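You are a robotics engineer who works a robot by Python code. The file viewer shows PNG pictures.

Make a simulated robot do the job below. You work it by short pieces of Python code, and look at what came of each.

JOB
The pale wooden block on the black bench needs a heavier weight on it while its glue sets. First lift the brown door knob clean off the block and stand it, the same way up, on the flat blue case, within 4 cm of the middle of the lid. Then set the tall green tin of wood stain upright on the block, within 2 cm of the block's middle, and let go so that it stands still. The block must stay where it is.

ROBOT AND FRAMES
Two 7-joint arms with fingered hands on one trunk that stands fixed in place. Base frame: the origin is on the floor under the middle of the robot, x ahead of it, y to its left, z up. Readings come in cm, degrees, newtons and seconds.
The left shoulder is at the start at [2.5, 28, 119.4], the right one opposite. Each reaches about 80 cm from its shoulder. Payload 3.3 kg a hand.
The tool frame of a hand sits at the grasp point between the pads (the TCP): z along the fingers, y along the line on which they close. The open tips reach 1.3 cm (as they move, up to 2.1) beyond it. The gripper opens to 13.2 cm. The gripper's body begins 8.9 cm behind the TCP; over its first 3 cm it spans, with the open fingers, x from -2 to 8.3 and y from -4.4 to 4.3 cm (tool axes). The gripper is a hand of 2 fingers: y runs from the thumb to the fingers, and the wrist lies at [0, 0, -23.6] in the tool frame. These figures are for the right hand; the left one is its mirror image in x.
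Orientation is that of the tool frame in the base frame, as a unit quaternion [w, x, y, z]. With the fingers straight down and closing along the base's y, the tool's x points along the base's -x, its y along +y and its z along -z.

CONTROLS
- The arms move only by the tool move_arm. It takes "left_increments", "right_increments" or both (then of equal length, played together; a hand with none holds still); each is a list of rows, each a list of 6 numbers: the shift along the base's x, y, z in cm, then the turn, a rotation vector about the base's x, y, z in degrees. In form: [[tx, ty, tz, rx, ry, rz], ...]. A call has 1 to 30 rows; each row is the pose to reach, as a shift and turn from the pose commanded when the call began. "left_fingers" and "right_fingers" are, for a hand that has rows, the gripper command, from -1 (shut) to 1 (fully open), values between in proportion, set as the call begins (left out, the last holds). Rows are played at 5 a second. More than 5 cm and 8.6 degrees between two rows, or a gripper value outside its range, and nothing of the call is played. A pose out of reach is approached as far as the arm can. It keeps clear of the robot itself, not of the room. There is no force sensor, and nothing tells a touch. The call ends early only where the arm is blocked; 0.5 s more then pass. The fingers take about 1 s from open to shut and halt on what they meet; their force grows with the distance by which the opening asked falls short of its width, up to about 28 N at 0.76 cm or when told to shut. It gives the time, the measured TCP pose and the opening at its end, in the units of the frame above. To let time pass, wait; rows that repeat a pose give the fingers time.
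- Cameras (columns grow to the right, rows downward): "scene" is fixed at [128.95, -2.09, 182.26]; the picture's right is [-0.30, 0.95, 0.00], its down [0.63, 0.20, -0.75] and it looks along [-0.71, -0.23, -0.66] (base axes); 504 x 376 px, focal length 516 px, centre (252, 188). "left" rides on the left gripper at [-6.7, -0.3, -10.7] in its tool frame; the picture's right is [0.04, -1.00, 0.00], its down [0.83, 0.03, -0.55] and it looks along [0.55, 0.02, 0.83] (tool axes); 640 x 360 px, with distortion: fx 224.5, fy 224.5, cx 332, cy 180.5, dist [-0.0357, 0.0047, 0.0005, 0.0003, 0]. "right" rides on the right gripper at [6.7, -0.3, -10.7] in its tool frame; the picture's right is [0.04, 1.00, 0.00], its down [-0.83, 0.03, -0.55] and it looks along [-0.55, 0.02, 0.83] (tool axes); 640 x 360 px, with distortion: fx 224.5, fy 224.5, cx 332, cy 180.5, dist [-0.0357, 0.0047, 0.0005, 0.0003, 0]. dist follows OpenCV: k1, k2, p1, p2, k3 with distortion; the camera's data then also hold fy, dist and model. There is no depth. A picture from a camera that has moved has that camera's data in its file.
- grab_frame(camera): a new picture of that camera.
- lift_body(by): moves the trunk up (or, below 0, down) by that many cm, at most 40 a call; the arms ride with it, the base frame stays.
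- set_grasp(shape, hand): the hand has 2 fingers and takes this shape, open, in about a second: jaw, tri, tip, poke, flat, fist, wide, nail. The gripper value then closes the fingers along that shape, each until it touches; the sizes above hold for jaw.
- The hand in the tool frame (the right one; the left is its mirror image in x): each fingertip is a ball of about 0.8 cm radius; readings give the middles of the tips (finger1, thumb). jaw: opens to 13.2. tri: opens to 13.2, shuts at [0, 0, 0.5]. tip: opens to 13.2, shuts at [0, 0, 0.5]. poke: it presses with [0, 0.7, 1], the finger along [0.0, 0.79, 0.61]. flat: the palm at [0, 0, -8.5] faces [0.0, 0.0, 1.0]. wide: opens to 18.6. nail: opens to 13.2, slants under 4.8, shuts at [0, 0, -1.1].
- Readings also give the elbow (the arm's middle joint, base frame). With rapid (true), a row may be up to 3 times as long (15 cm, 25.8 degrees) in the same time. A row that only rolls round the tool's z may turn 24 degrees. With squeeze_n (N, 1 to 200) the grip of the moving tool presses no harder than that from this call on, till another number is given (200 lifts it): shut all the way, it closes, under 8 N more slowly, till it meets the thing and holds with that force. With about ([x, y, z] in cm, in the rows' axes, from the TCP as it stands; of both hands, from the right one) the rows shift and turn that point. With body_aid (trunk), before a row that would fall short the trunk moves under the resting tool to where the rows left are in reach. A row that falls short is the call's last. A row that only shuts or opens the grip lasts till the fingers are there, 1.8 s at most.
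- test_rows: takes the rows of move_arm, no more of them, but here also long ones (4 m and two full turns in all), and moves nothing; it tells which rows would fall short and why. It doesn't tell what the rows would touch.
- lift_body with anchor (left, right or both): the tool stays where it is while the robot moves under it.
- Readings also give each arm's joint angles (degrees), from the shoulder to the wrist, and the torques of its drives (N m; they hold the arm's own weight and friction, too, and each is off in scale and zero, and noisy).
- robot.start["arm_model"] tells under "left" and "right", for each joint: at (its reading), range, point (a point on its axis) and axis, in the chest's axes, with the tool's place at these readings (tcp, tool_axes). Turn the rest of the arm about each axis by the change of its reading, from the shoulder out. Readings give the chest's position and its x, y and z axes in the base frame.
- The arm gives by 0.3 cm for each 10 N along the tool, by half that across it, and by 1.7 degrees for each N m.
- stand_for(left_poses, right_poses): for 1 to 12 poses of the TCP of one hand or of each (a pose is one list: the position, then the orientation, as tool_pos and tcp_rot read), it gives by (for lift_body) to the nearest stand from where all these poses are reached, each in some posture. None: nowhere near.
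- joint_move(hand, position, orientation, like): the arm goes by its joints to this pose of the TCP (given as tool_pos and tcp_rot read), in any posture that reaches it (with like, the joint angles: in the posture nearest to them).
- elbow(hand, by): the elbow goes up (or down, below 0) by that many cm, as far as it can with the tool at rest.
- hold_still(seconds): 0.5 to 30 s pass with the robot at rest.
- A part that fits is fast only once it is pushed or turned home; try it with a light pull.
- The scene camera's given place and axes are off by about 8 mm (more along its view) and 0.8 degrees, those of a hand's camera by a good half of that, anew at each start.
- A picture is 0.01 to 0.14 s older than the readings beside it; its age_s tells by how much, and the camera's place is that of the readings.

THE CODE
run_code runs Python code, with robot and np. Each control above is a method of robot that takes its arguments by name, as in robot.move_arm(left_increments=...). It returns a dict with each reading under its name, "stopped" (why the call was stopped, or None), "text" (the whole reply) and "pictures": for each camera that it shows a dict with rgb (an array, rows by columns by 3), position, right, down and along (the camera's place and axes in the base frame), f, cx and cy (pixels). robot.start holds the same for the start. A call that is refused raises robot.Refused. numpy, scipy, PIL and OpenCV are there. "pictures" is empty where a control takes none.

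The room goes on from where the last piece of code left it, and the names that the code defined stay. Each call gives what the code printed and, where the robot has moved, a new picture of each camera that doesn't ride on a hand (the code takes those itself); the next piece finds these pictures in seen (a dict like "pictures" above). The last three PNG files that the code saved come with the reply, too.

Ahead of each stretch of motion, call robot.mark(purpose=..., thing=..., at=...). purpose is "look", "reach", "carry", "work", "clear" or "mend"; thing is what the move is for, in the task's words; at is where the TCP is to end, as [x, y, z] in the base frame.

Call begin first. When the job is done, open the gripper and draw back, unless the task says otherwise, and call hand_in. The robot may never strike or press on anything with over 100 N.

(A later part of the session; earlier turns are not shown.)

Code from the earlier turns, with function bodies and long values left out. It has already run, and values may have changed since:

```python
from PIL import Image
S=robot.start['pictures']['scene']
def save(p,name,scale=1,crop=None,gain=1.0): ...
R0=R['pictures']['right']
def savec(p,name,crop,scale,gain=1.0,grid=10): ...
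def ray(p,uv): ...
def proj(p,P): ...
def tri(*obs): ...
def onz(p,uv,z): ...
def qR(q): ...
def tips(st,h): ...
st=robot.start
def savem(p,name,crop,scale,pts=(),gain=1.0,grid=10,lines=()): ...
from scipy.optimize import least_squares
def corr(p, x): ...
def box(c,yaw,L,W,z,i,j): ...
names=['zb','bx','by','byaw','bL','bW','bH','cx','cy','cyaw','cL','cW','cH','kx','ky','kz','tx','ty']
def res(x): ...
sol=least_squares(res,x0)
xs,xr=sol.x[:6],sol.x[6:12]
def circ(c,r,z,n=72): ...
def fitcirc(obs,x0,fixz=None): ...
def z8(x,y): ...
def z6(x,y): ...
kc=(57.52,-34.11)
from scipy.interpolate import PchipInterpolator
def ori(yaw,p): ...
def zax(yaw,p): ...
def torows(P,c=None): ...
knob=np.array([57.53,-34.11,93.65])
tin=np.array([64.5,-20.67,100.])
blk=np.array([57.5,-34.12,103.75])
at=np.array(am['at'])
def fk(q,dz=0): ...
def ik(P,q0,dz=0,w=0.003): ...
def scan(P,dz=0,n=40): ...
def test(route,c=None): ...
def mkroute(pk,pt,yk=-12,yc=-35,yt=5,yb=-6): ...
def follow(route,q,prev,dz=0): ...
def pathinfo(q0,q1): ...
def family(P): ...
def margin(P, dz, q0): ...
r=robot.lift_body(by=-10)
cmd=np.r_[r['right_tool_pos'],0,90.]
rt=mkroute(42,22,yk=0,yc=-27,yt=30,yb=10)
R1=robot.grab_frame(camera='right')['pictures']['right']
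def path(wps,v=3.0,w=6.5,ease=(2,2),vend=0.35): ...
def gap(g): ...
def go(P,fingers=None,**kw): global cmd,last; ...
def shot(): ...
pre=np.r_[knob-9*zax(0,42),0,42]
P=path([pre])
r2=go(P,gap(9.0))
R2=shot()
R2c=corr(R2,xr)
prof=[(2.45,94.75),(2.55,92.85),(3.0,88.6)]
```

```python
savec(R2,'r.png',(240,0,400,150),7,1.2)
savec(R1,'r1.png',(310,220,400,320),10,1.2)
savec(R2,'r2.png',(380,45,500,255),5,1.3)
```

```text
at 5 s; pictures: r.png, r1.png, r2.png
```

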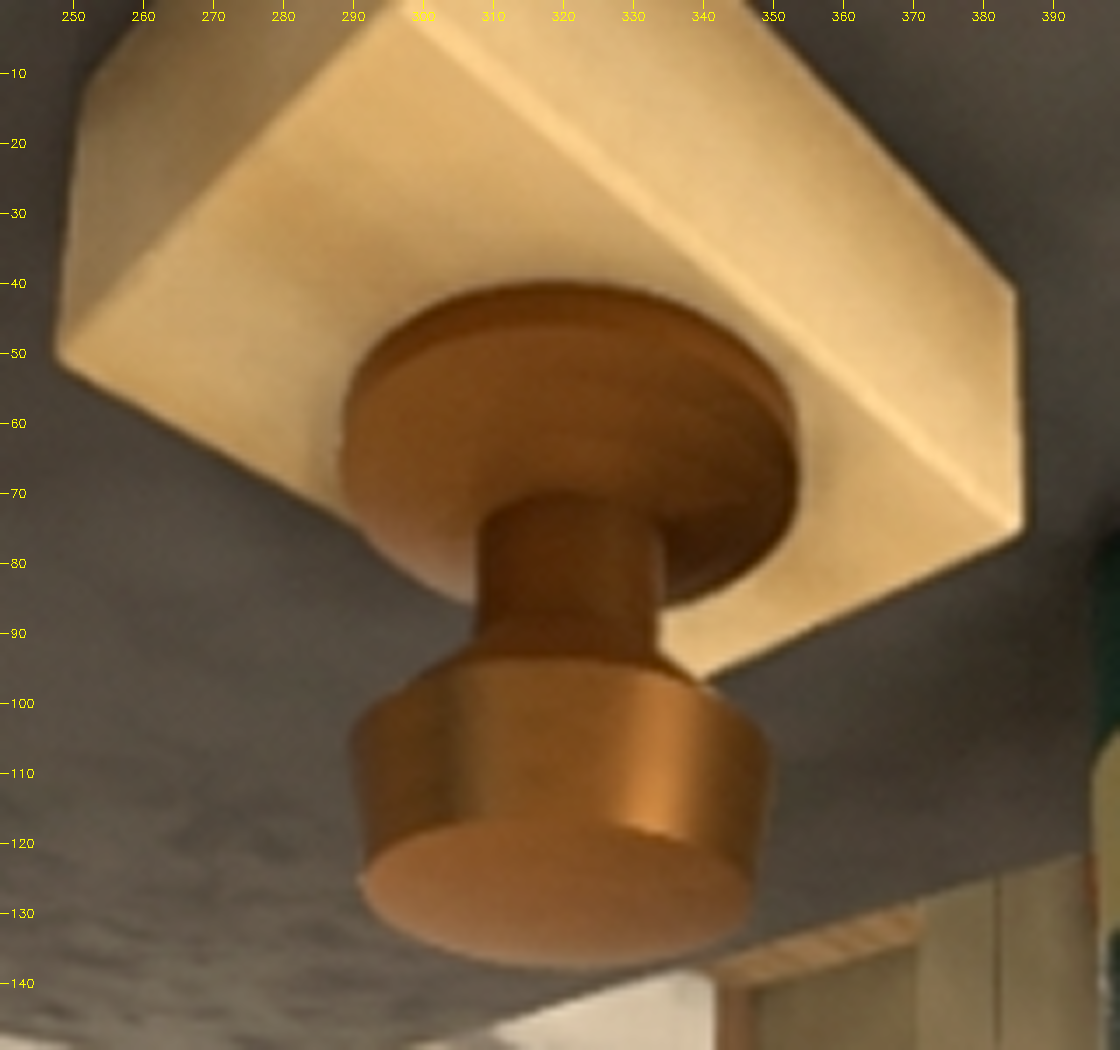

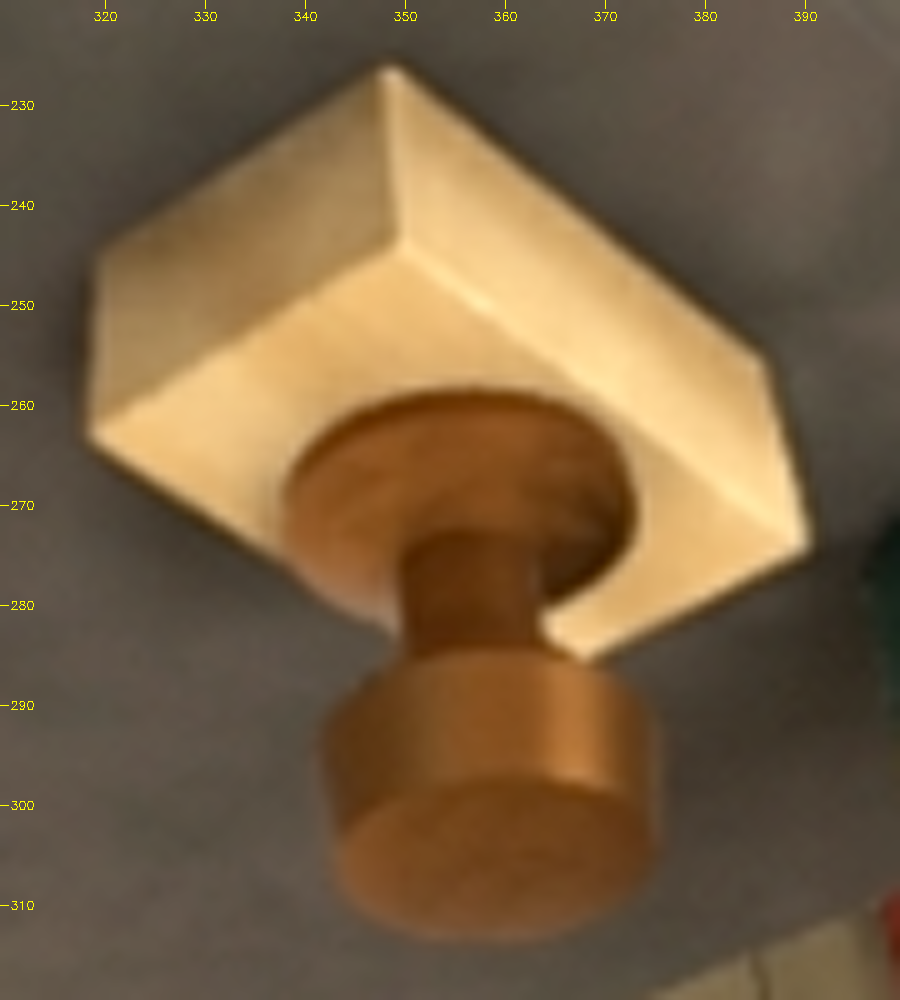

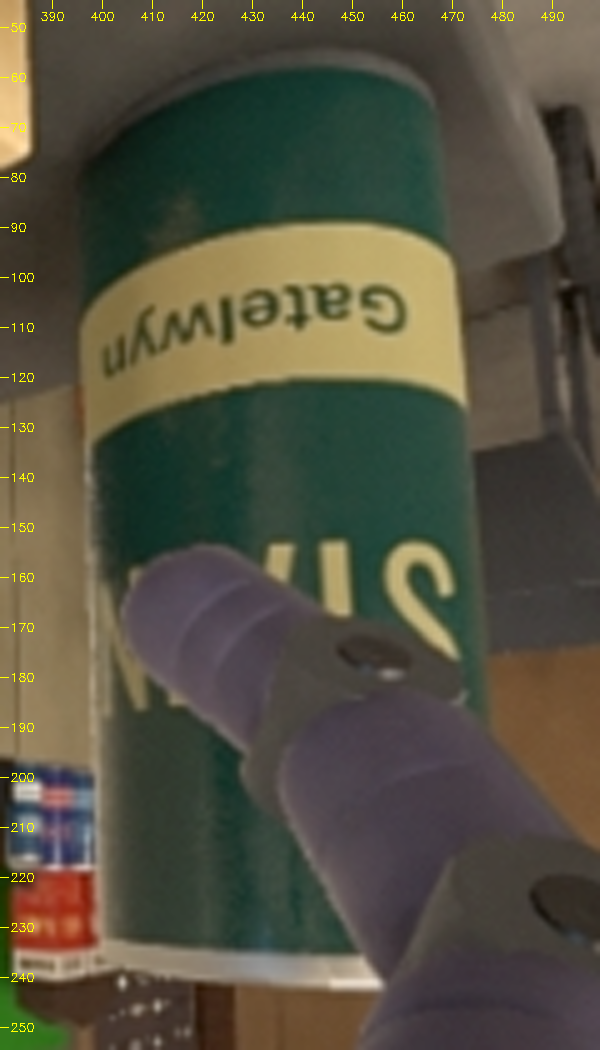

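```python
zz=lambda x0,y0,s:(lambda x,y:(x0+x/s-.5,y0+y/s-.5))
z2=zz(240,0,7);z1=zz(310,220,10);z3=zz(380,45,5)
def res2(x):
    o=list(res(x[:30]));m=dict(zip(names,x[12:30]))
    r1=corr(corr(R1,x[6:12]),np.r_[x[30:33],0,0,0]);r2_=corr(corr(R2,x[6:12]),np.r_[x[33:36],0,0,0]);o+=list(x[30:36]/0.1)
    def ob(p,P,uv,sg): o.extend((proj(p,P)[0]-uv)/sg)
    B=lambda i,j,t:box((m['bx'],m['by']),m['byaw'],m['bL'],m['bW'],m['zb']+t*m['bH'],i,j)
    ob(r1,B(1,1,1),z1(813,546),.7);ob(r1,B(-1,-1,1),z1(86,437),.7);ob(r1,B(-1,1,1),z1(402,245),.7);ob(r1,B(1,1,0),z1(766,356),.7);ob(r1,B(-1,-1,0),z1(98,258),.9);ob(r1,B(-1,1,0),z1(388,62),.7)
    ob(r2_,B(1,1,1),z2(1027,529),1);ob(r2_,B(-1,-1,1),z2(53,357),1);ob(r2_,B(-1,1,1),z2(408,8),1.5);ob(r2_,B(1,1,0),z2(1017,290),1);ob(r2_,B(-1,-1,0),z2(85,95),1.2)
    K=[m['kx'],m['ky'],m['kz']];ob(r1,K,z1(497,859),.7);ob(r2_,K,z2(557,898),1.5)
    tp=tips(r2,'right');ob(r2_,tp[0],(418.5,168),2);ob(r2_,tp[1],(227,162.5),2)
    return np.array(o)
sol2=least_squares(res2,np.r_[sol.x,np.zeros(6)]);print(sol2.cost,sol2.x[:12].round(2),sol2.x[30:].round(2))
sd=np.sqrt(np.diag(np.linalg.inv(sol2.jac.T@sol2.jac)))
print({n:(round(v,2),round(e,2)) for n,v,e in zip(names,sol2.x[12:],sd[12:])});print(sol2.fun[-36:].round(1))
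xs,xr=sol2.x[:6],sol2.x[6:12];M=dict(zip(names,sol2.x[12:30]));Sc,Rc=corr(S,xs),corr(R0,xr);R1c=corr(corr(R1,xr),np.r_[sol2.x[30:33],0,0,0]);R2c=corr(corr(R2,xr),np.r_[sol2.x[33:36],0,0,0])
print('knob top',fitcirc([(Sc,[z8(*q) for q in [(198,190),(287,117),(371,180),(285,247),(225,228),(345,226)]]),(R1c,[z1(*q) for q in [(337,870),(490,942),(658,835),(510,775)]]),(R2c,[z2(*q) for q in [(358,878),(560,967),(753,905),(545,819),(430,835),(680,848),(430,943),(690,952)]])],[57,-34,2,95]))
print('head low',fitcirc([(R1c,[z1(*q) for q in [(320,745),(500,648),(660,725),(400,667),(600,662)]]),(R2c,[z2(*q) for q in [(350,738),(560,657),(772,760),(440,676),(690,684)]])],[57,-34,2,93]))
print('tin top',fitcirc([(Sc,[z8(*q) for q in [(499,250),(668,118),(835,250),(668,371),(540,330),(790,330),(545,165),(790,162)]]),(Rc,[z6(*q) for q in [(660,945),(690,903),(760,870)]])],[66,-20,4,101]))
print('tin bot',fitcirc([(Sc,[z8(*q) for q in [(513,725),(660,822),(808,730),(560,790),(760,793)]]),(R2c,[z3(*q) for q in [(80,160),(150,103),(240,62),(330,47),(400,64),(436,100)]])],[66,-20,4,85]))
print('towel near corner',tri((Sc,(144,259)),(R2c,(286,261))),tri((Sc,(130,248)),(R2c,(286,261))))
```

```text
19.751008864716024 [ 0.03  0.15 -1.78 -0.64 -0.24  0.21  0.42  0.09  0.48  0.19  0.55  0.44] [-0.12  0.14 -0.02 -0.1   0.09 -0.06]
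{'zb': (np.float64(84.44), np.float64(0.14)), 'bx': (np.float64(57.52), np.float64(0.14)), 'by': (np.float64(-34.17), np.float64(0.08)), 'byaw': (np.float64(45.52), np.float64(0.32)), 'bL': (np.float64(10.95), np.float64(0.08)), 'bW': (np.float64(6.98), np.float64(0.07)), 'bH': (np.float64(3.88), np.float64(0.07)), 'cx': (np.float64(39.82), np.float64(0.15)), 'cy': (np.float64(-54.87), np.float64(0.15)), 'cyaw': (np.float64(41.29), np.float64(0.36)), 'cL': (np.float64(21.65), np.float64(0.19)), 'cW': (np.float64(16.44), np.float64(0.19)), 'cH': (np.float64(5.48), np.float64(0.18)), 'kx': (np.float64(57.61), np.float64(0.17)), 'ky': (np.float64(-34.19), np.float64(0.09)), 'kz': (np.float64(94.55), np.float64(0.12)), 'tx': (np.float64(67.83), np.float64(0.23)), 'ty': (np.float64(-9.97), np.float64(0.18))}
[-1.2  1.4 -0.2 -1.   0.9 -0.6 -0.8 -0.2  0.2  0.4  0.2 -0.2 -0.5  1.2 -0.2 -0.  -0.3  0.5 -0.2  0.5  0.1  0.6  0.  -1.3  0.2  0.5 -0.4 -0.1 -0.2
  0.1  0.2  0.3 -0.   0.1 -1.1  0.3]
knob top (array([ 57.59, -34.17,   2.41,  94.58]), array([ 0.04,  0.08,  0.09,  0.06, -0.06,  0.08, -0.02,  0.03,  0.02, -0.04,  0.09, -0.06, -0.01,  0.  , -0.03, -0.16, -0.06, -0.07]))
head low (array([ 57.02, -34.17,   2.59,  93.1 ]), array([ 0.03, -0.  ,  0.  ,  0.01,  0.05,  0.  ,  0.03, -0.03, -0.08, -0.01]))
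tin top (array([ 64.61, -20.68,   4.17, 104.32]), array([ 0.06,  0.06,  0.04, -0.05,  0.08, -0.05, -0.13, -0.  , -0.01, -0.01,  0.01]))
tin bot (array([ 64.3 , -20.73,   4.33,  84.71]), array([ 0.05, -0.01, -0.05,  0.05, -0.02,  0.01, -0.19, -0.  ,  0.15,  0.05, -0.04]))
towel near corner (array([ 77.72, -39.69, 109.66]), [0.02, 0.02]) (array([ 77.99, -41.02, 110.77]), [1.59, 1.59])
at 5 s; pictures: none, as the robot has not moved
```

```python
def tcp_from_cam(p,r): return np.array(p['position'])-qR(r['right_tcp_rot']).apply([6.7,-0.3,-10.7])
print(tcp_from_cam(R2,r2),tcp_from_cam(R0,st))
off=np.array([-0.12,0.38,0.0])   # measured minus commanded
kc=np.array([57.58,-34.17]);kg=np.r_[kc,93.5]-0.45*zax(0,42)
P=path([np.r_[kg-off,0,42]],v=2.4,ease=(1,2));print(P.round(2))
robot.mark(purpose='reach',thing='brown door knob',at=list(map(float,kg)))
r3=go(P);print('target',kg)
R3=shot();R3c=corr(R3,xr)
prof=[(2.4,94.57),(2.55,92.7),(3.0,88.35)]
savem(R3,'r.png',(0,0,640,360),2,gain=1.2,grid=40,pts=proj(R3c,tips(r3,'right')),lines=[proj(R3c,circ(kc,r,z)) for r,z in prof])
```

```text
[ 50.95253826 -33.69279827  99.71869861] [ 30.51 -40.03 111.71]
[[ 51.52 -34.16  99.06   0.    42.  ]
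 [ 53.45 -34.29  97.32   0.    42.  ]
 [ 55.38 -34.42  95.58   0.    42.  ]
 [ 56.69 -34.5   94.41   0.    42.  ]
 [ 57.37 -34.55  93.8    0.    42.  ]]
stopped None cmd [ 57.37 -34.55  93.8    0.    42.  ] 
 [57.27, -34.37, 94.01] rot err [ 0.15  0.2  -0.06] gap 8.78 [[0.02, 5.34, 0.49], [-0.05, -5.43, 0.55]] 
 [-43.1, 135.9, 39.2, 109.3, -38.2, -18.9, 57.8] [13.05, 3.62, 5.61, -3.58, 0.9, -0.76, -0.07] [1.83, -0.22, 109.43]
target [ 57.24558483 -34.17        93.80110877]
at 6 s; pictures: scene, r.png
```

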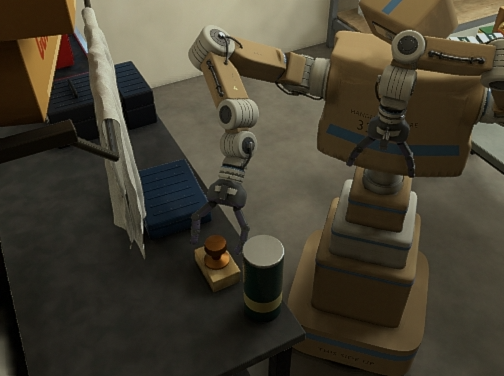

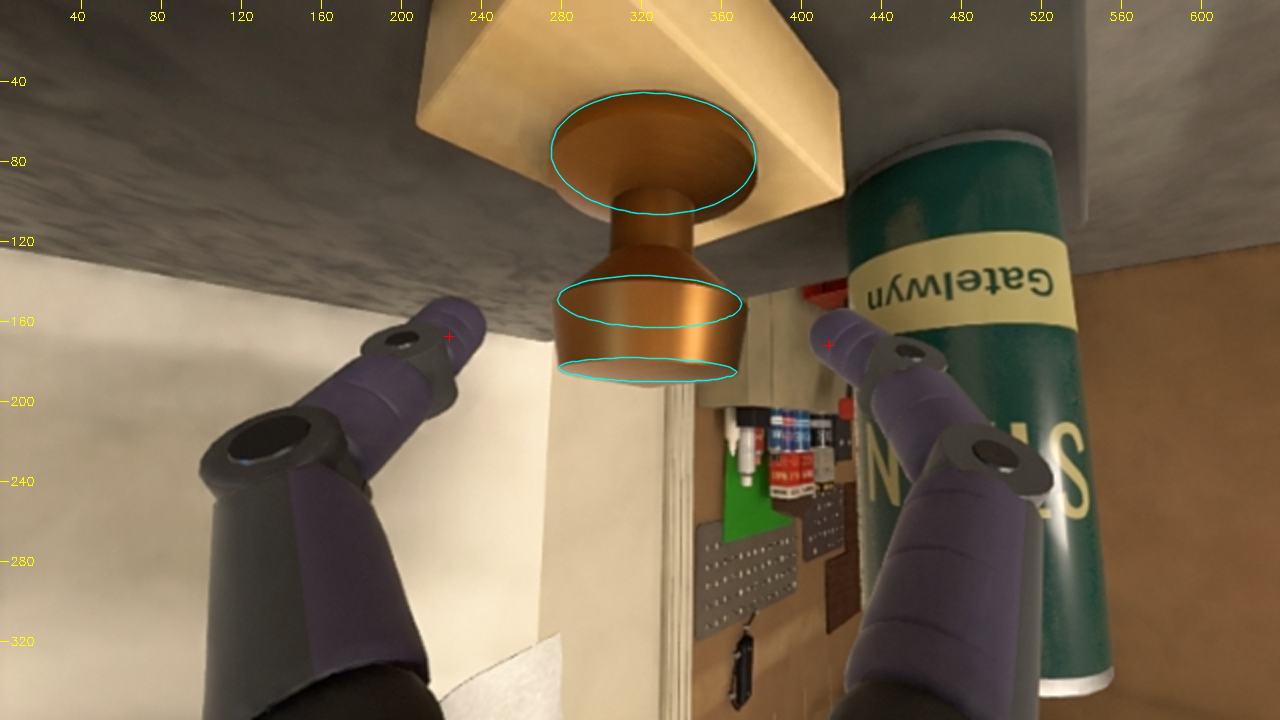

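```python
robot.mark(purpose='reach',thing='brown door knob',at=list(map(float,kg)))
r4=go([cmd.copy()],-1,squeeze_n=16)
R4=shot();save(R4,'r.png',2,gain=1.2)
```

```text
stopped None cmd [ 57.37 -34.55  93.8    0.    42.  ] 
 [57.31, -34.42, 93.96] rot err [ 0.05  0.2  -0.1 ] gap 4.58 [[-0.01, 3.11, 0.5], [-0.05, -3.18, 0.37]] 
 [-43.1, 135.9, 39.1, 109.3, -38.1, -18.9, 57.6] [14.3, 3.6, 5.87, -3.12, 0.81, -0.55, -0.07] [1.84, -0.21, 109.42]
at 9 s; pictures: scene, r.png
```

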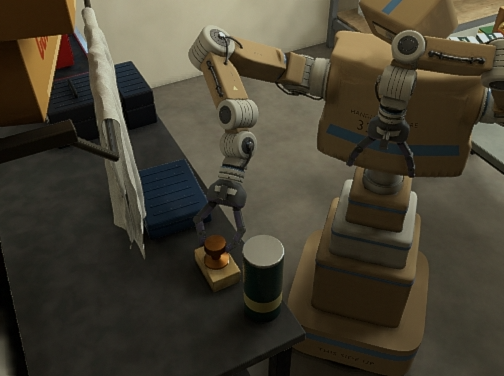

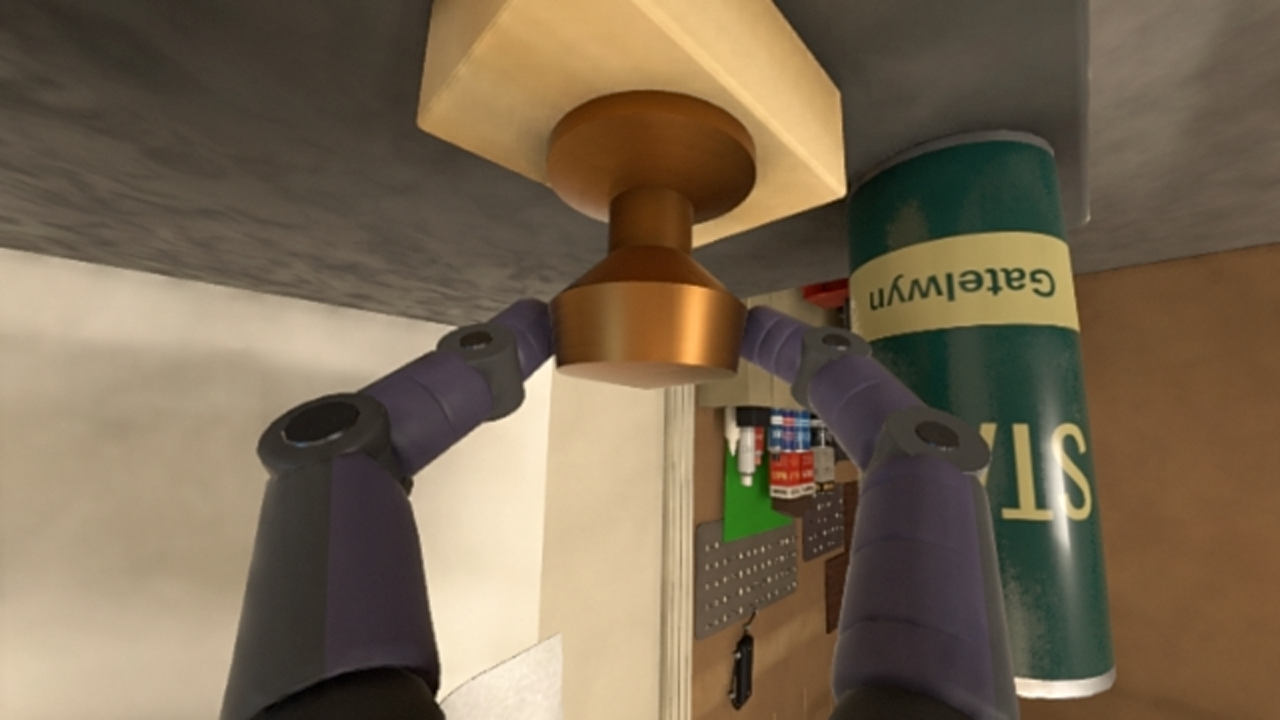

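```python
robot.mark(purpose='carry',thing='brown door knob',at=[40.0,-54.8,95.6])
P=path([cmd+[0,0,4.5,0,0]],v=2.0,ease=(2,0));print(P.round(2))
r5=go(P)
R5=shot();save(R5,'r.png',2,gain=1.2)
```

```text
[[ 57.37 -34.55  94.58   0.    42.  ]
 [ 57.37 -34.55  96.08   0.    42.  ]
 [ 57.37 -34.55  98.3    0.    42.  ]]
stopped None cmd [ 57.37 -34.55  98.3    0.    42.  ] 
 [57.26, -34.39, 98.37] rot err [ 0.15  0.1  -0.06] gap 4.55 [[0.02, 3.03, 0.61], [-0.05, -3.18, 0.37]] 
 [-36.9, 136.9, 40.4, 107.9, -42.6, -12.2, 59.0] [14.22, 5.05, 6.71, -4.75, 1.22, -1.18, -0.05] [1.84, -0.21, 109.42]
at 10 s; pictures: scene, r.png
```

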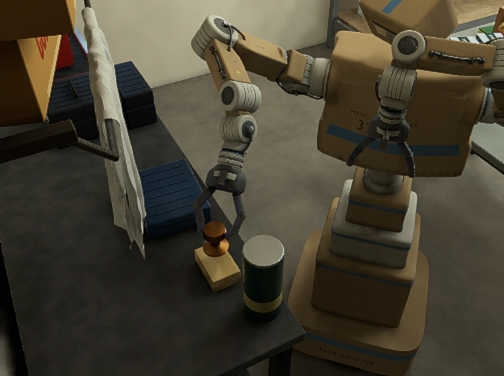

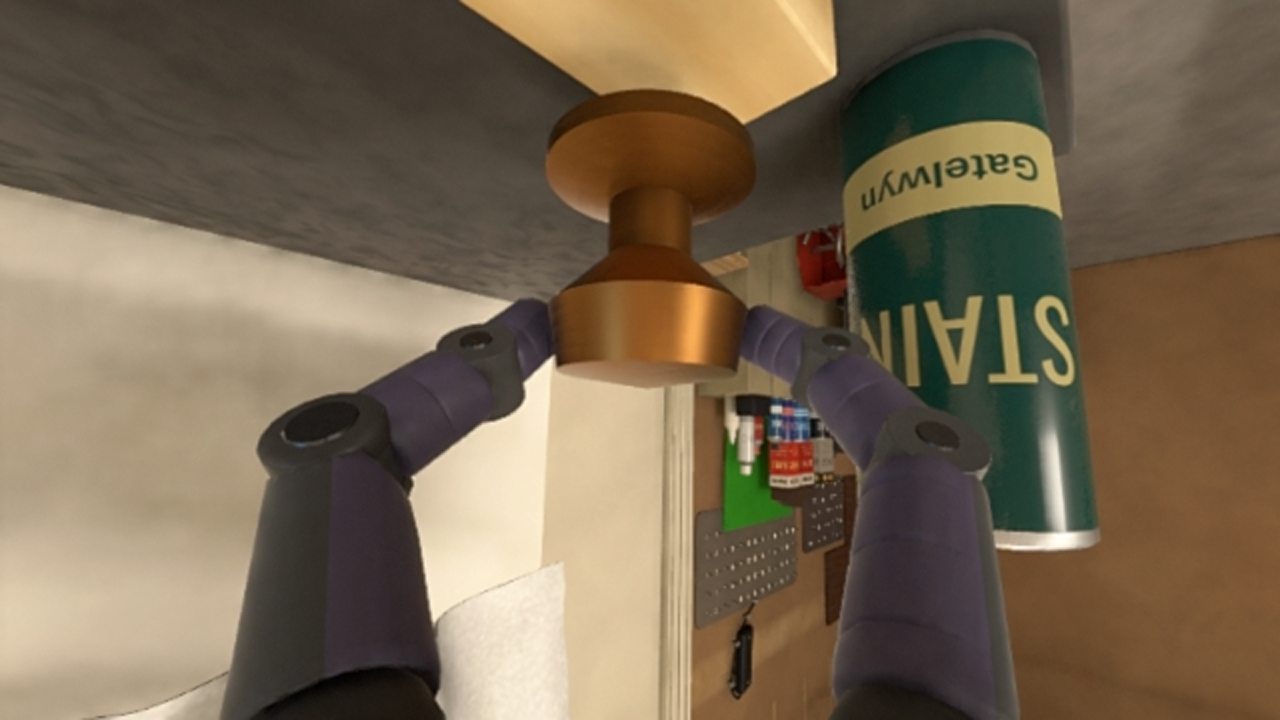

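```python
off=np.array([-0.08,0.18,0.12])
cc=np.array([M['cx'],M['cy']]);yc=-27
ct=np.r_[cc-0.3*np.array([np.cos(np.radians(yc)),np.sin(np.radians(yc))]),95.6]
P=path([np.r_[49,-44,100,-13,42],np.r_[ct-off+[0.9,1.0,3.4],yc+1,42],np.r_[ct-off+[0,0,2],yc,42]],v=3.2,ease=(2,2));print(P.round(1));test(P)
robot.mark(purpose='carry',thing='brown door knob',at=list(map(float,ct)))
r6=go(P)
R6=shot();R6c=corr(R6,xr)
lid=lambda z:np.array([box(cc,M['cyaw'],M['cL'],M['cW'],z,i,j) for i,j in [(1,1),(1,-1),(-1,-1),(-1,1),(1,1)]])
def dense(P,n=20): return np.vstack([np.linspace(a,b,n) for a,b in zip(P[:-1],P[1:])])
def front(p,P): return P[(P-p['position'])@p['along']>4]
savem(R6,'r.png',(0,0,640,360),2,gain=1.3,grid=40,pts=proj(R6c,np.r_[cc,89.92]),lines=[proj(R6c,dense(lid(89.92))[15:65])])
```

```text
[[ 56.6 -35.4  98.6  -1.2  42. ]
 [ 55.  -37.2  99.1  -3.6  42. ]
 [ 52.8 -39.7  99.6  -7.2  42. ]
 [ 50.5 -42.3  99.9 -10.7  42. ]
 [ 48.2 -44.9 100.  -14.2  42. ]
 [ 45.9 -47.6  99.9 -18.   42. ]
 [ 43.5 -50.4  99.6 -21.7  42. ]
 [ 41.4 -52.9  99.2 -24.9  42. ]
 [ 40.2 -54.3  98.5 -26.4  42. ]
 [ 39.6 -54.9  97.5 -27.   42. ]]
every row is in reach
stopped None cmd [ 39.63 -54.92  97.48 -27.    42.  ] 
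 [39.54, -54.61, 97.68] rot err [-0.1  -0.15  0.14] gap 4.57 [[0.02, 3.03, 0.61], [-0.05, -3.18, 0.37]] 
 [26.6, 103.1, -2.9, 131.8, -77.0, -21.5, 64.4] [5.77, 11.06, 7.01, -2.25, 0.81, -1.07, -0.01] [1.64, -0.34, 109.25]
at 12 s; pictures: scene, r.png
```

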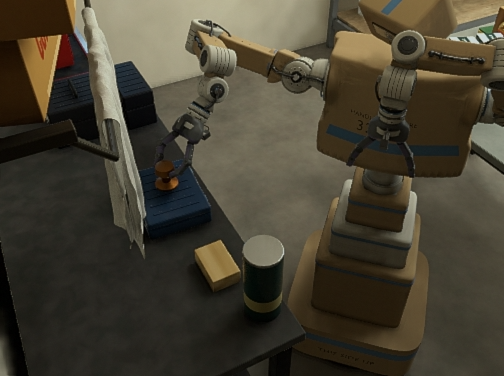

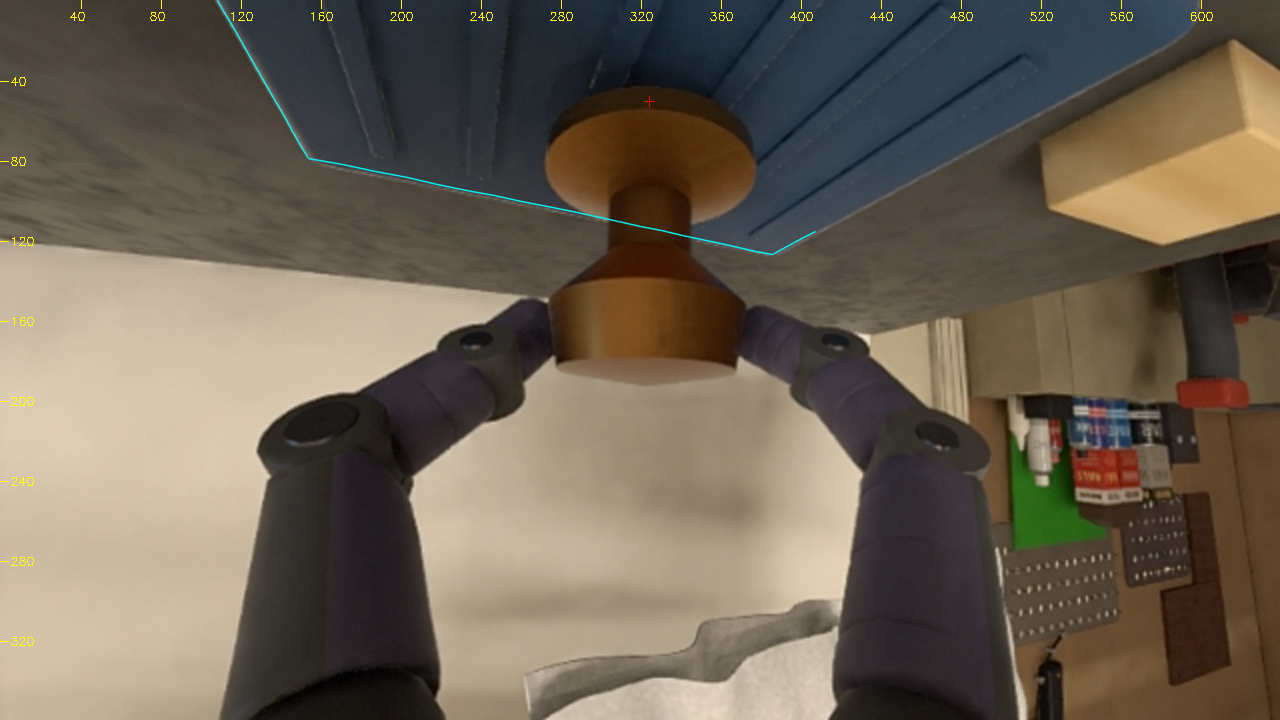

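```python
robot.mark(purpose='carry',thing='brown door knob',at=list(map(float,ct)))
P=np.array([cmd+[0,0,-d,0,0] for d in (0.9,1.6,2.05)])
r7=go(P)
R7=shot()
def cmp(ps,crop,scale,name,gain=1.3):
    ims=[]
    for p in ps:
        savec(p,'_t.png',crop,scale,gain);ims.append(np.array(Image.open('_t.png')))
    import os;os.remove('_t.png')
    Image.fromarray(np.hstack(ims)).save(name)
cmp([R6,R7],(260,20,390,200),5,'r.png')
```

```text
stopped None cmd [ 39.63 -54.92  95.43 -27.    42.  ] 
 [39.47, -54.69, 95.79] rot err [ 0.01 -0.33  0.07] gap 4.57 [[0.02, 3.03, 0.61], [-0.05, -3.18, 0.37]] 
 [27.1, 105.6, -10.9, 132.2, -69.3, -24.5, 63.6] [2.15, 8.55, 3.61, -1.83, -0.19, 0.53, -0.03] [1.59, -0.25, 109.46]
at 13 s; pictures: scene, r.png
```

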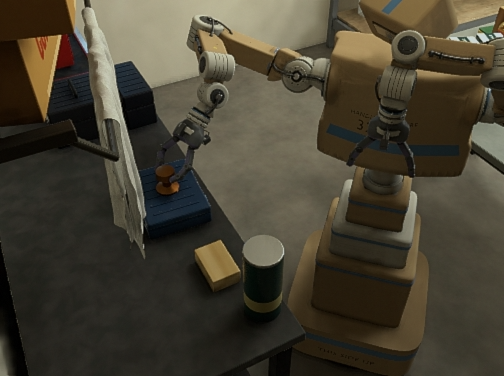

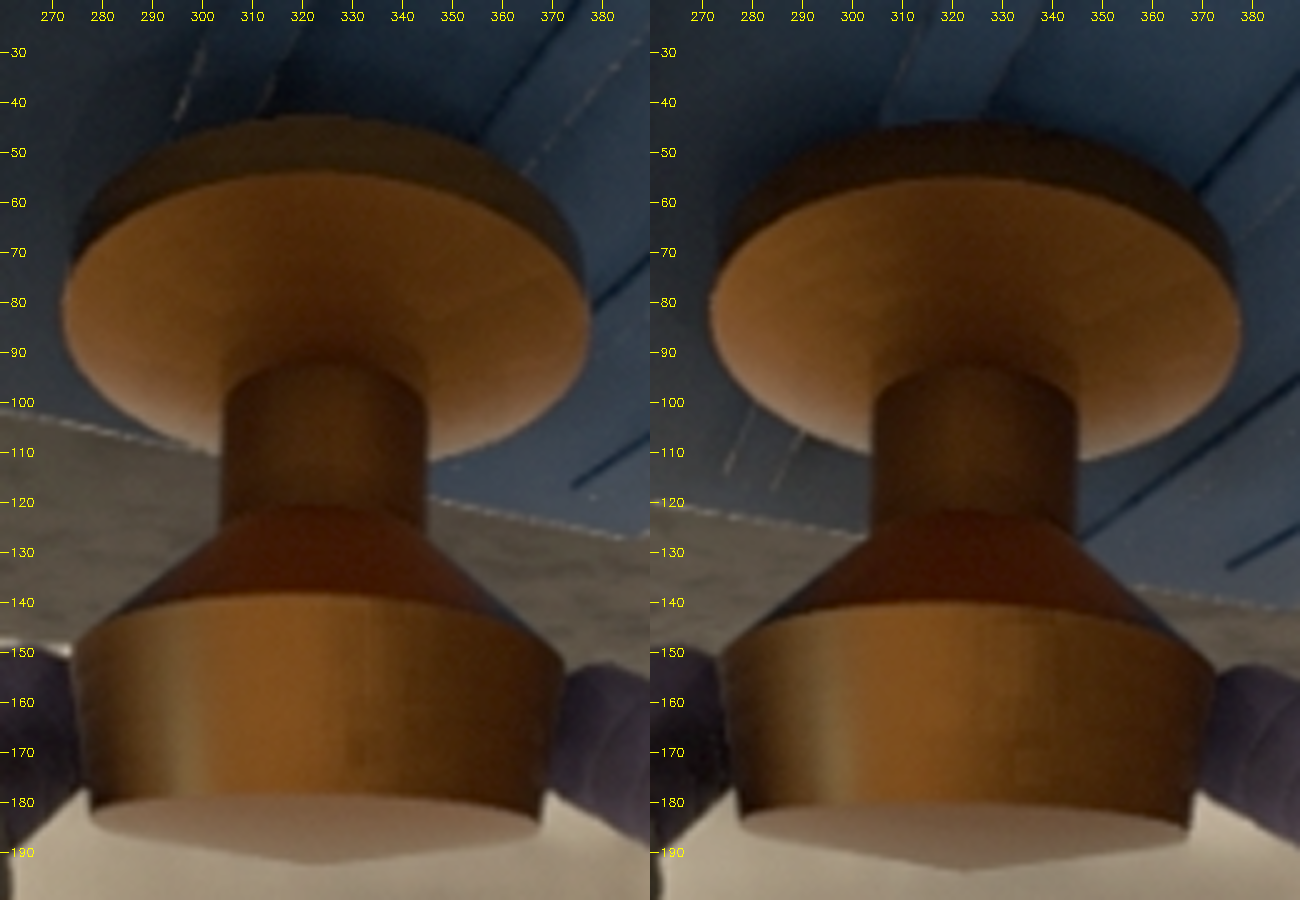

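```python
up=cmd+[-0.6,1.2,6.2,2,0]
P=np.vstack([cmd,path([up],v=2.8,ease=(2,0))]);print(P.round(1));test(P)
robot.mark(purpose='clear',thing='brown door knob',at=list(map(float,up[:3])))
r8=go(P,1.0)
R8=shot();save(R8,'r.png',2,gain=1.3)
```

```text
[[ 39.6 -54.9  95.4 -27.   42. ]
 [ 39.5 -54.7  96.5 -26.7  42. ]
 [ 39.3 -54.3  98.6 -26.   42. ]
 [ 39.  -53.7 101.6 -25.   42. ]]
every row is in reach
stopped None cmd [ 39.03 -53.72 101.63 -25.    42.  ] 
 [38.86, -53.56, 101.52] rot err [ 0.08 -0.    0.12] gap 13.21 [[-0.04, 7.54, 0.45], [-0.01, -7.44, 0.49]] 
 [26.9, 115.7, -2.6, 132.1, -68.5, -11.3, 65.5] [4.77, 8.98, 5.34, -3.77, 0.73, -0.64, -0.07] [1.57, -0.3, 109.24]
at 16 s; pictures: scene, r.png
```

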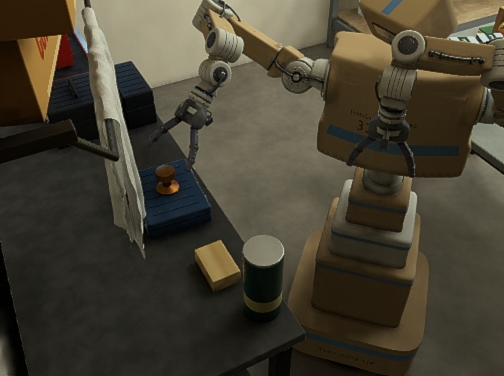

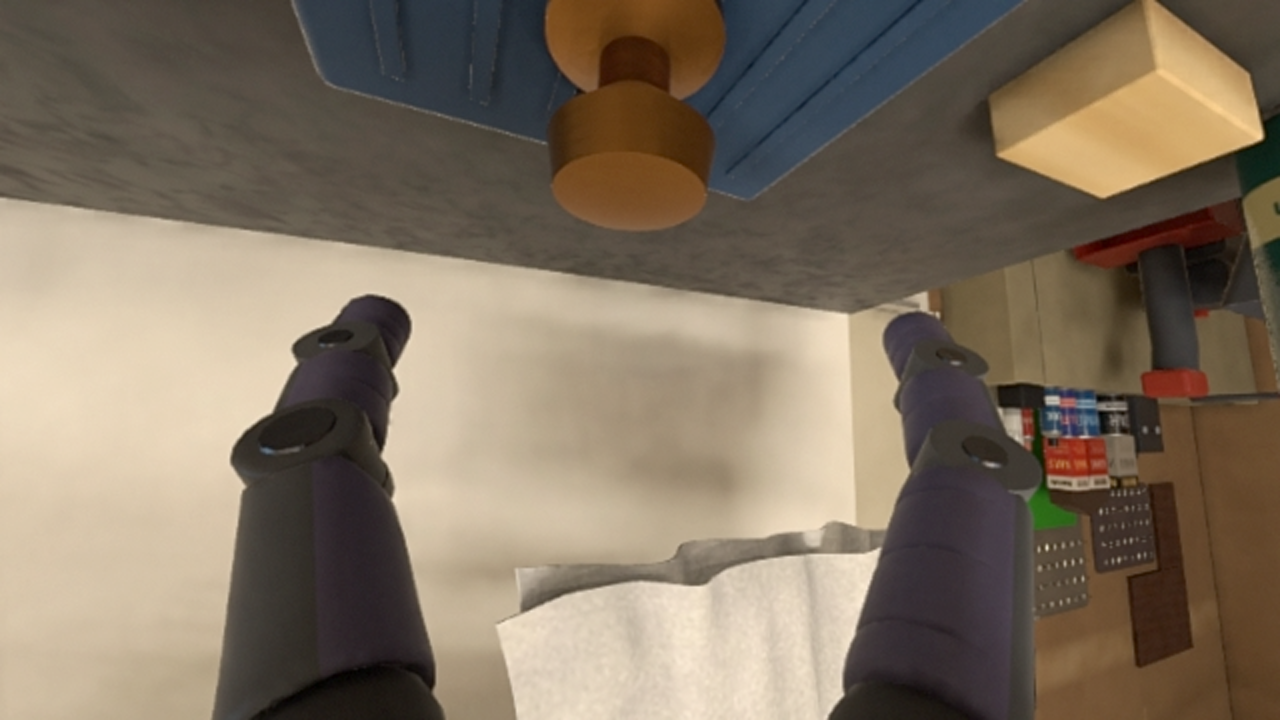

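```python
tc=np.array([64.5,-20.7]);yt,pt=30,22
tg=np.r_[tc,100.0]-0.3*zax(yt,pt)
P=path([np.r_[47,-39,103.2,6,32],np.r_[tg-9*zax(yt,pt),yt,pt]],v=3.6,w=6.8);print(P.round(1))
t=test(list(P)+[np.r_[tg+0.5*zax(yt,pt),yt,pt],np.r_[tg+[0,0,6],yt,pt],np.r_[blk+[0,0,2],12,pt],np.r_[blk,12,pt],np.r_[blk-10*zax(12,pt),12,pt]])
if 'every row' in t['text']:
    robot.mark(purpose='reach',thing='tall green tin of wood stain',at=list(map(float,tg)))
    r9=go(P)
    R9=shot();R9c=corr(R9,xr)
    savem(R9,'r.png',(0,0,640,360),2,gain=1.2,grid=40,lines=[proj(R9c,circ(tc,4.17,z)) for z in (84.5,104.3)])
```

```text
[[ 39.6 -52.6 101.8 -22.4  41.2]
 [ 40.7 -50.3 102.1 -17.3  39.7]
 [ 42.4 -47.  102.5 -10.2  37.5]
 [ 44.1 -43.8 102.9  -3.4  35.3]
 [ 46.  -40.6 103.1   3.   33.1]
 [ 48.  -37.4 103.3   9.   30.9]
 [ 50.1 -34.3 103.3  14.7  28.7]
 [ 52.3 -31.2 103.4  20.1  26.5]
 [ 54.6 -28.1 103.5  25.2  24.3]
 [ 56.2 -26.1 103.5  28.4  22.8]
 [ 57.  -25.  103.5  30.   22. ]]
every row is in reach
stopped None cmd [ 57.03 -25.01 103.48  30.    22.  ] 
 [56.77, -24.64, 103.32] rot err [ 0.05  0.3  -0.12] gap 13.21 [[-0.04, 7.54, 0.45], [-0.01, -7.44, 0.49]] 
 [-35.1, 127.6, 31.8, 114.4, -4.3, -10.6, 27.3] [12.49, 4.96, 6.24, -2.78, 1.91, -0.48, -0.08] [1.74, -0.12, 109.19]
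at 18 s; pictures: scene, r.png
```

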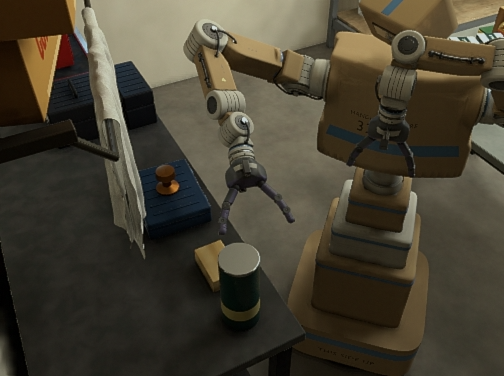

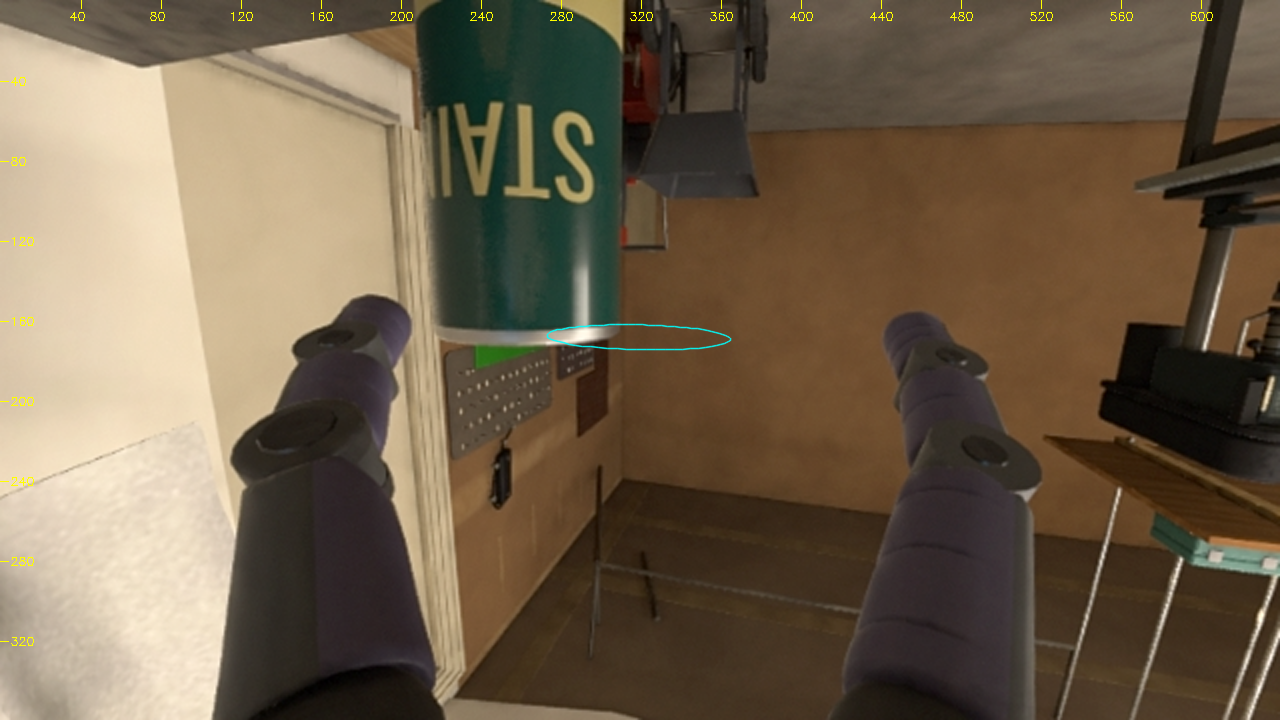

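```python
S9=seen['scene']
S9b=robot.grab_frame(camera='scene')['pictures']['scene'];R9b=shot()
print(np.abs(S9['rgb'][235:335,210:270].astype(float)-S9b['rgb'][235:335,210:270]).mean(),np.abs(S9['rgb'][260:360,60:120].astype(float)-S9b['rgb'][260:360,60:120]).mean())
print(np.abs(R9['rgb'][0:180,200:320].astype(float)-R9b['rgb'][0:180,200:320]).mean(),np.abs(R9['rgb'][80:180,400:520].astype(float)-R9b['rgb'][80:180,400:520]).mean())
Bc=np.array([box((M['bx'],M['by']),M['byaw'],M['bL'],M['bW'],M['zb']+M['bH'],i,j) for i,j in [(1,1),(1,-1),(-1,-1),(-1,1),(1,1)]])
savem(S9b,'s.png',(180,220,310,340),8,gain=1.6,pts=proj(Sc,Bc))
savec(R9b,'r.png',(190,0,330,190),5,1.3)
# how near did the planned path come to the old tin place?
print(min(np.linalg.norm((p[:3]+ori(*p[3:]).apply(v))[:2]-tc)-4.17 for p in P for v in ([0,8.3,1.3],[0,-8.3,1.3])))
```

```text
0.7975555555555556 0.8042222222222222
0.9426543209876543 0.9393611111111111
6.961436277984838
at 18 s; pictures: s.png, r.png
```

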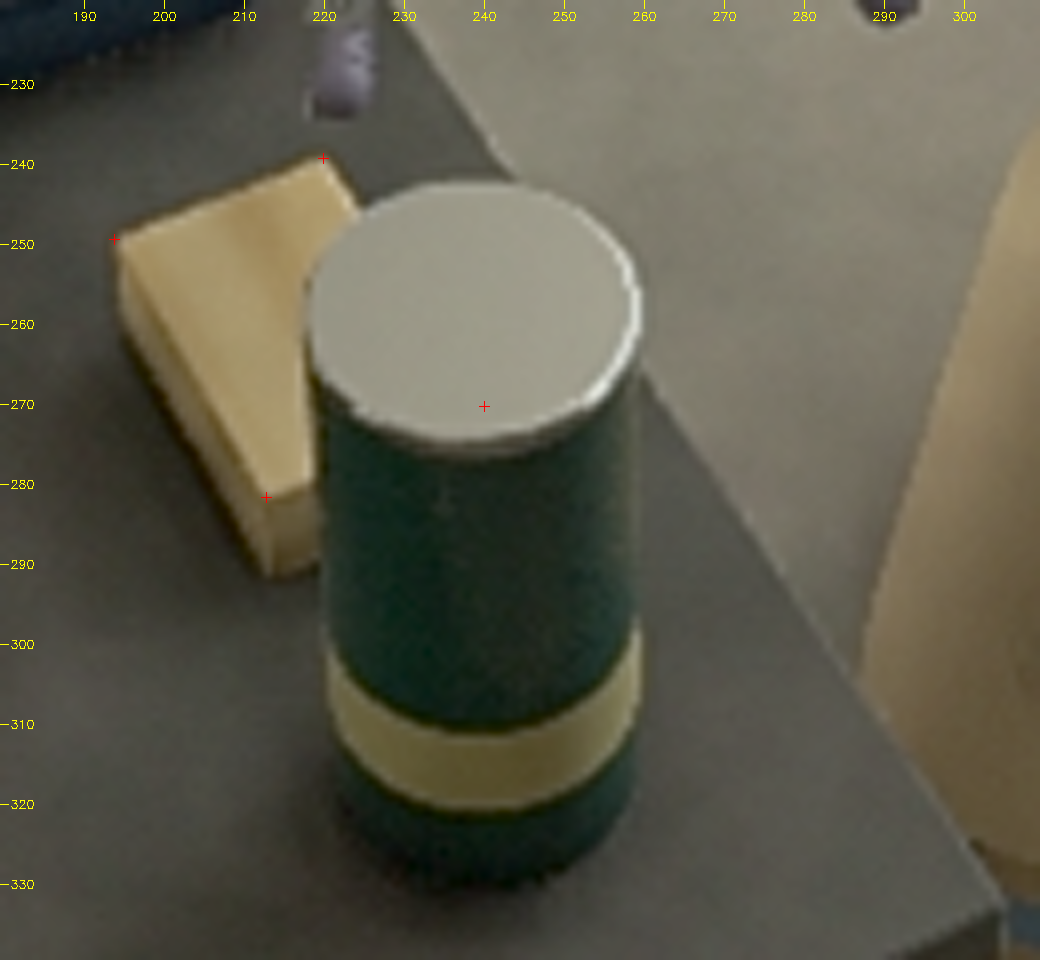

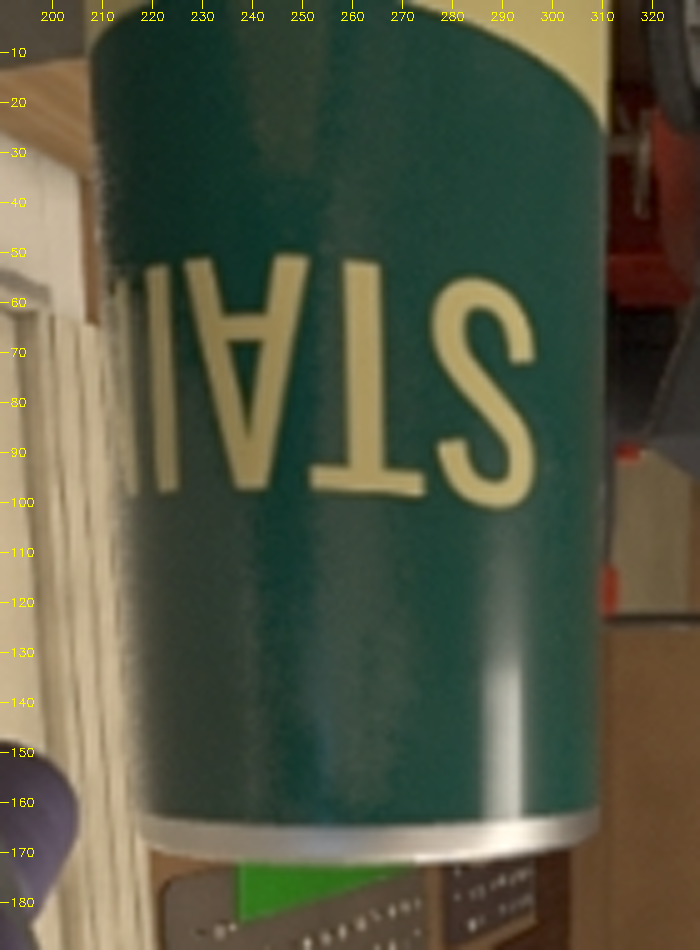

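```python
print('top',fitcirc([(Sc,[z8(*q) for q in [(306,315),(475,180),(643,305),(472,441),(355,410),(590,403),(355,222),(595,220)]])],[66,-25,4],fixz=104.3))
print('bot',fitcirc([(Sc,[z8(*q) for q in [(333,790),(485,890),(634,785),(385,860),(590,857)]])],[66,-25,4],fixz=84.6))
z4=zz(190,0,5)
def axdist(p,uv,c):
    o,d=ray(p,uv);n=np.array([-d[1],d[0]]);n/=np.linalg.norm(n);return abs((np.array(c)-o[:2])@n)
def fitcyl(obs,x0):
    s=least_squares(lambda x:[axdist(p,uv,x[:2])-x[2] for p,pp in obs for uv in pp],x0);return s.x.round(2),s.fun.round(2)
edgeR=[z4(*q) for q in [(90,70),(105,300),(122,560),(139,800),(610,130),(607,350),(603,600),(599,800)]]
edgeS=[z8(*q) for q in [(311,390),(320,550),(328,690),(642,400),(642,550),(640,650)]]
print('sides',fitcyl([(R9c,edgeR),(Sc,edgeS)],[68,-24.5,4.1]))
print('rim z', [onz(R9c,z4(380,862),z) for z in (104.1,104.3,104.5)])
```

```text
top (array([ 68.06, -24.65,   4.17]), array([-0.03,  0.04,  0.02, -0.03,  0.07, -0.02, -0.03, -0.02]))
bot (array([ 67.81, -24.87,   4.32]), array([ 0.03, -0.03, -0.04, -0.03,  0.07]))
sides (array([ 67.88, -24.74,   4.23]), array([ 0.07,  0.02, -0.03, -0.06,  0.01,  0.01, -0.  , -0.03, -0.09,  0.  ,  0.08, -0.  ,  0.02, -0.01]))
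rim z [array([ 62.04, -26.33, 104.1 ]), array([ 63.27, -26.  , 104.3 ]), array([ 64.49, -25.67, 104.5 ])]
at 18 s; pictures: none, as the robot has not moved
```

```python
tc=np.array([67.92,-24.72]);off=np.array([-0.2,0.3,-0.1])
Cp=np.array(r9['chest position']);Ca=np.array(r9['chest axes']).T
for yt,pt in ((14,22),(18,22),(22,22),(26,22),(18,17),(22,17)):
    tg=np.r_[tc,100.0]-0.3*zax(yt,pt)
    P=path([np.r_[tg-off-6*zax(yt,pt),yt,pt],np.r_[tg-off,yt,pt]],v=2.4,w=5,ease=(1,2))
    cl=min(np.linalg.norm((p[:3]+off+ori(*p[3:]).apply(v))[:2]-tc)-4.2-0.85 for p in P for v in ([0,7.45,0.5],[0,-7.45,0.5]))
    q,m=margin(np.r_[tg,yt,pt],0,np.array(r9['right_joint angles']))
    print(yt,pt,round(cl,2),q.round(0),round(m,1),end=' ');test(list(P)+[np.r_[tg-off+0.5*zax(yt,pt),yt,pt],np.r_[tg+[0,0,6.5],yt,pt],np.r_[blk+[0,0,2],8,pt],np.r_[blk,8,pt],np.r_[blk-9*zax(8,pt),8,pt]])
```

```text
14 22 2.32 [-57. 143.  47.  92. -12. -22.  37.] 4.0 every row is in reach
18 22 2.21 [-57. 142.  45.  90.  -8. -16.  34.] 5.1 every row is in reach
22 22 2.2 [-57. 141.  43.  88.  -3. -11.  31.] 5.9 every row is in reach
26 22 2.17 [-57. 141.  42.  85.   0.  -5.  29.] 6.4 every row is in reach
18 17 2.24 [-58. 141.  41.  92.   2. -21.  31.] 5.8 every row is in reach
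22 17 2.2 [-58. 140.  40.  90.   6. -15.  29.] 6.5 every row is in reach
at 18 s; pictures: scene
```

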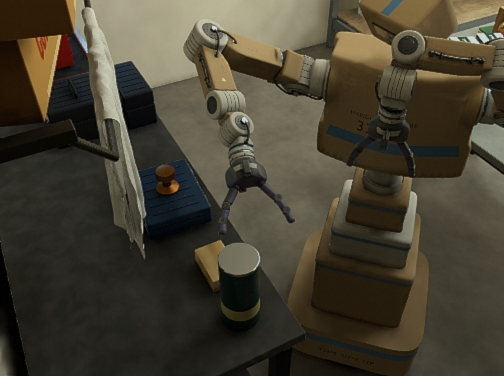

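```python
yt,pt=20,22
tg=np.r_[tc,100.0]-0.3*zax(yt,pt)
P=path([np.r_[tg-off-6*zax(yt,pt),yt+2,pt],np.r_[tg-off,yt,pt]],v=2.4,w=5,ease=(1,2));print(P.round(1))
robot.mark(purpose='reach',thing='tall green tin of wood stain',at=list(map(float,tg)))
r10=go(P);print(tg)
R10=shot();R10c=corr(R10,xr)
savem(R10,'r.png',(0,0,640,360),2,gain=1.2,grid=40,pts=proj(R10c,tips(r10,'right')),lines=[proj(R10c,circ(tc,4.2,z)) for z in (100,104.3)])
```

```text
[[ 57.9 -25.6 103.4  28.3  22. ]
 [ 60.5 -26.7 103.   24.1  22. ]
 [ 63.  -27.  102.4  21.8  22. ]
 [ 65.4 -26.5 101.4  20.5  22. ]
 [ 67.  -25.7 100.7  20.1  22. ]
 [ 67.9 -25.1 100.2  20.   22. ]]
stopped None cmd [ 67.86 -25.12 100.21  20.    22.  ] 
 [67.91, -25.0, 100.25] rot err [0.05 0.37 0.22] gap 13.21 [[-0.04, 7.54, 0.45], [-0.01, -7.44, 0.49]] 
 [-53.1, 143.5, 38.9, 89.9, -3.2, -13.1, 35.7] [17.03, 2.8, 6.04, -3.76, 1.73, -0.69, -0.03] [1.78, -0.18, 109.14]
[ 67.65861965 -24.81513467 100.11238198]
at 20 s; pictures: scene, r.png
```

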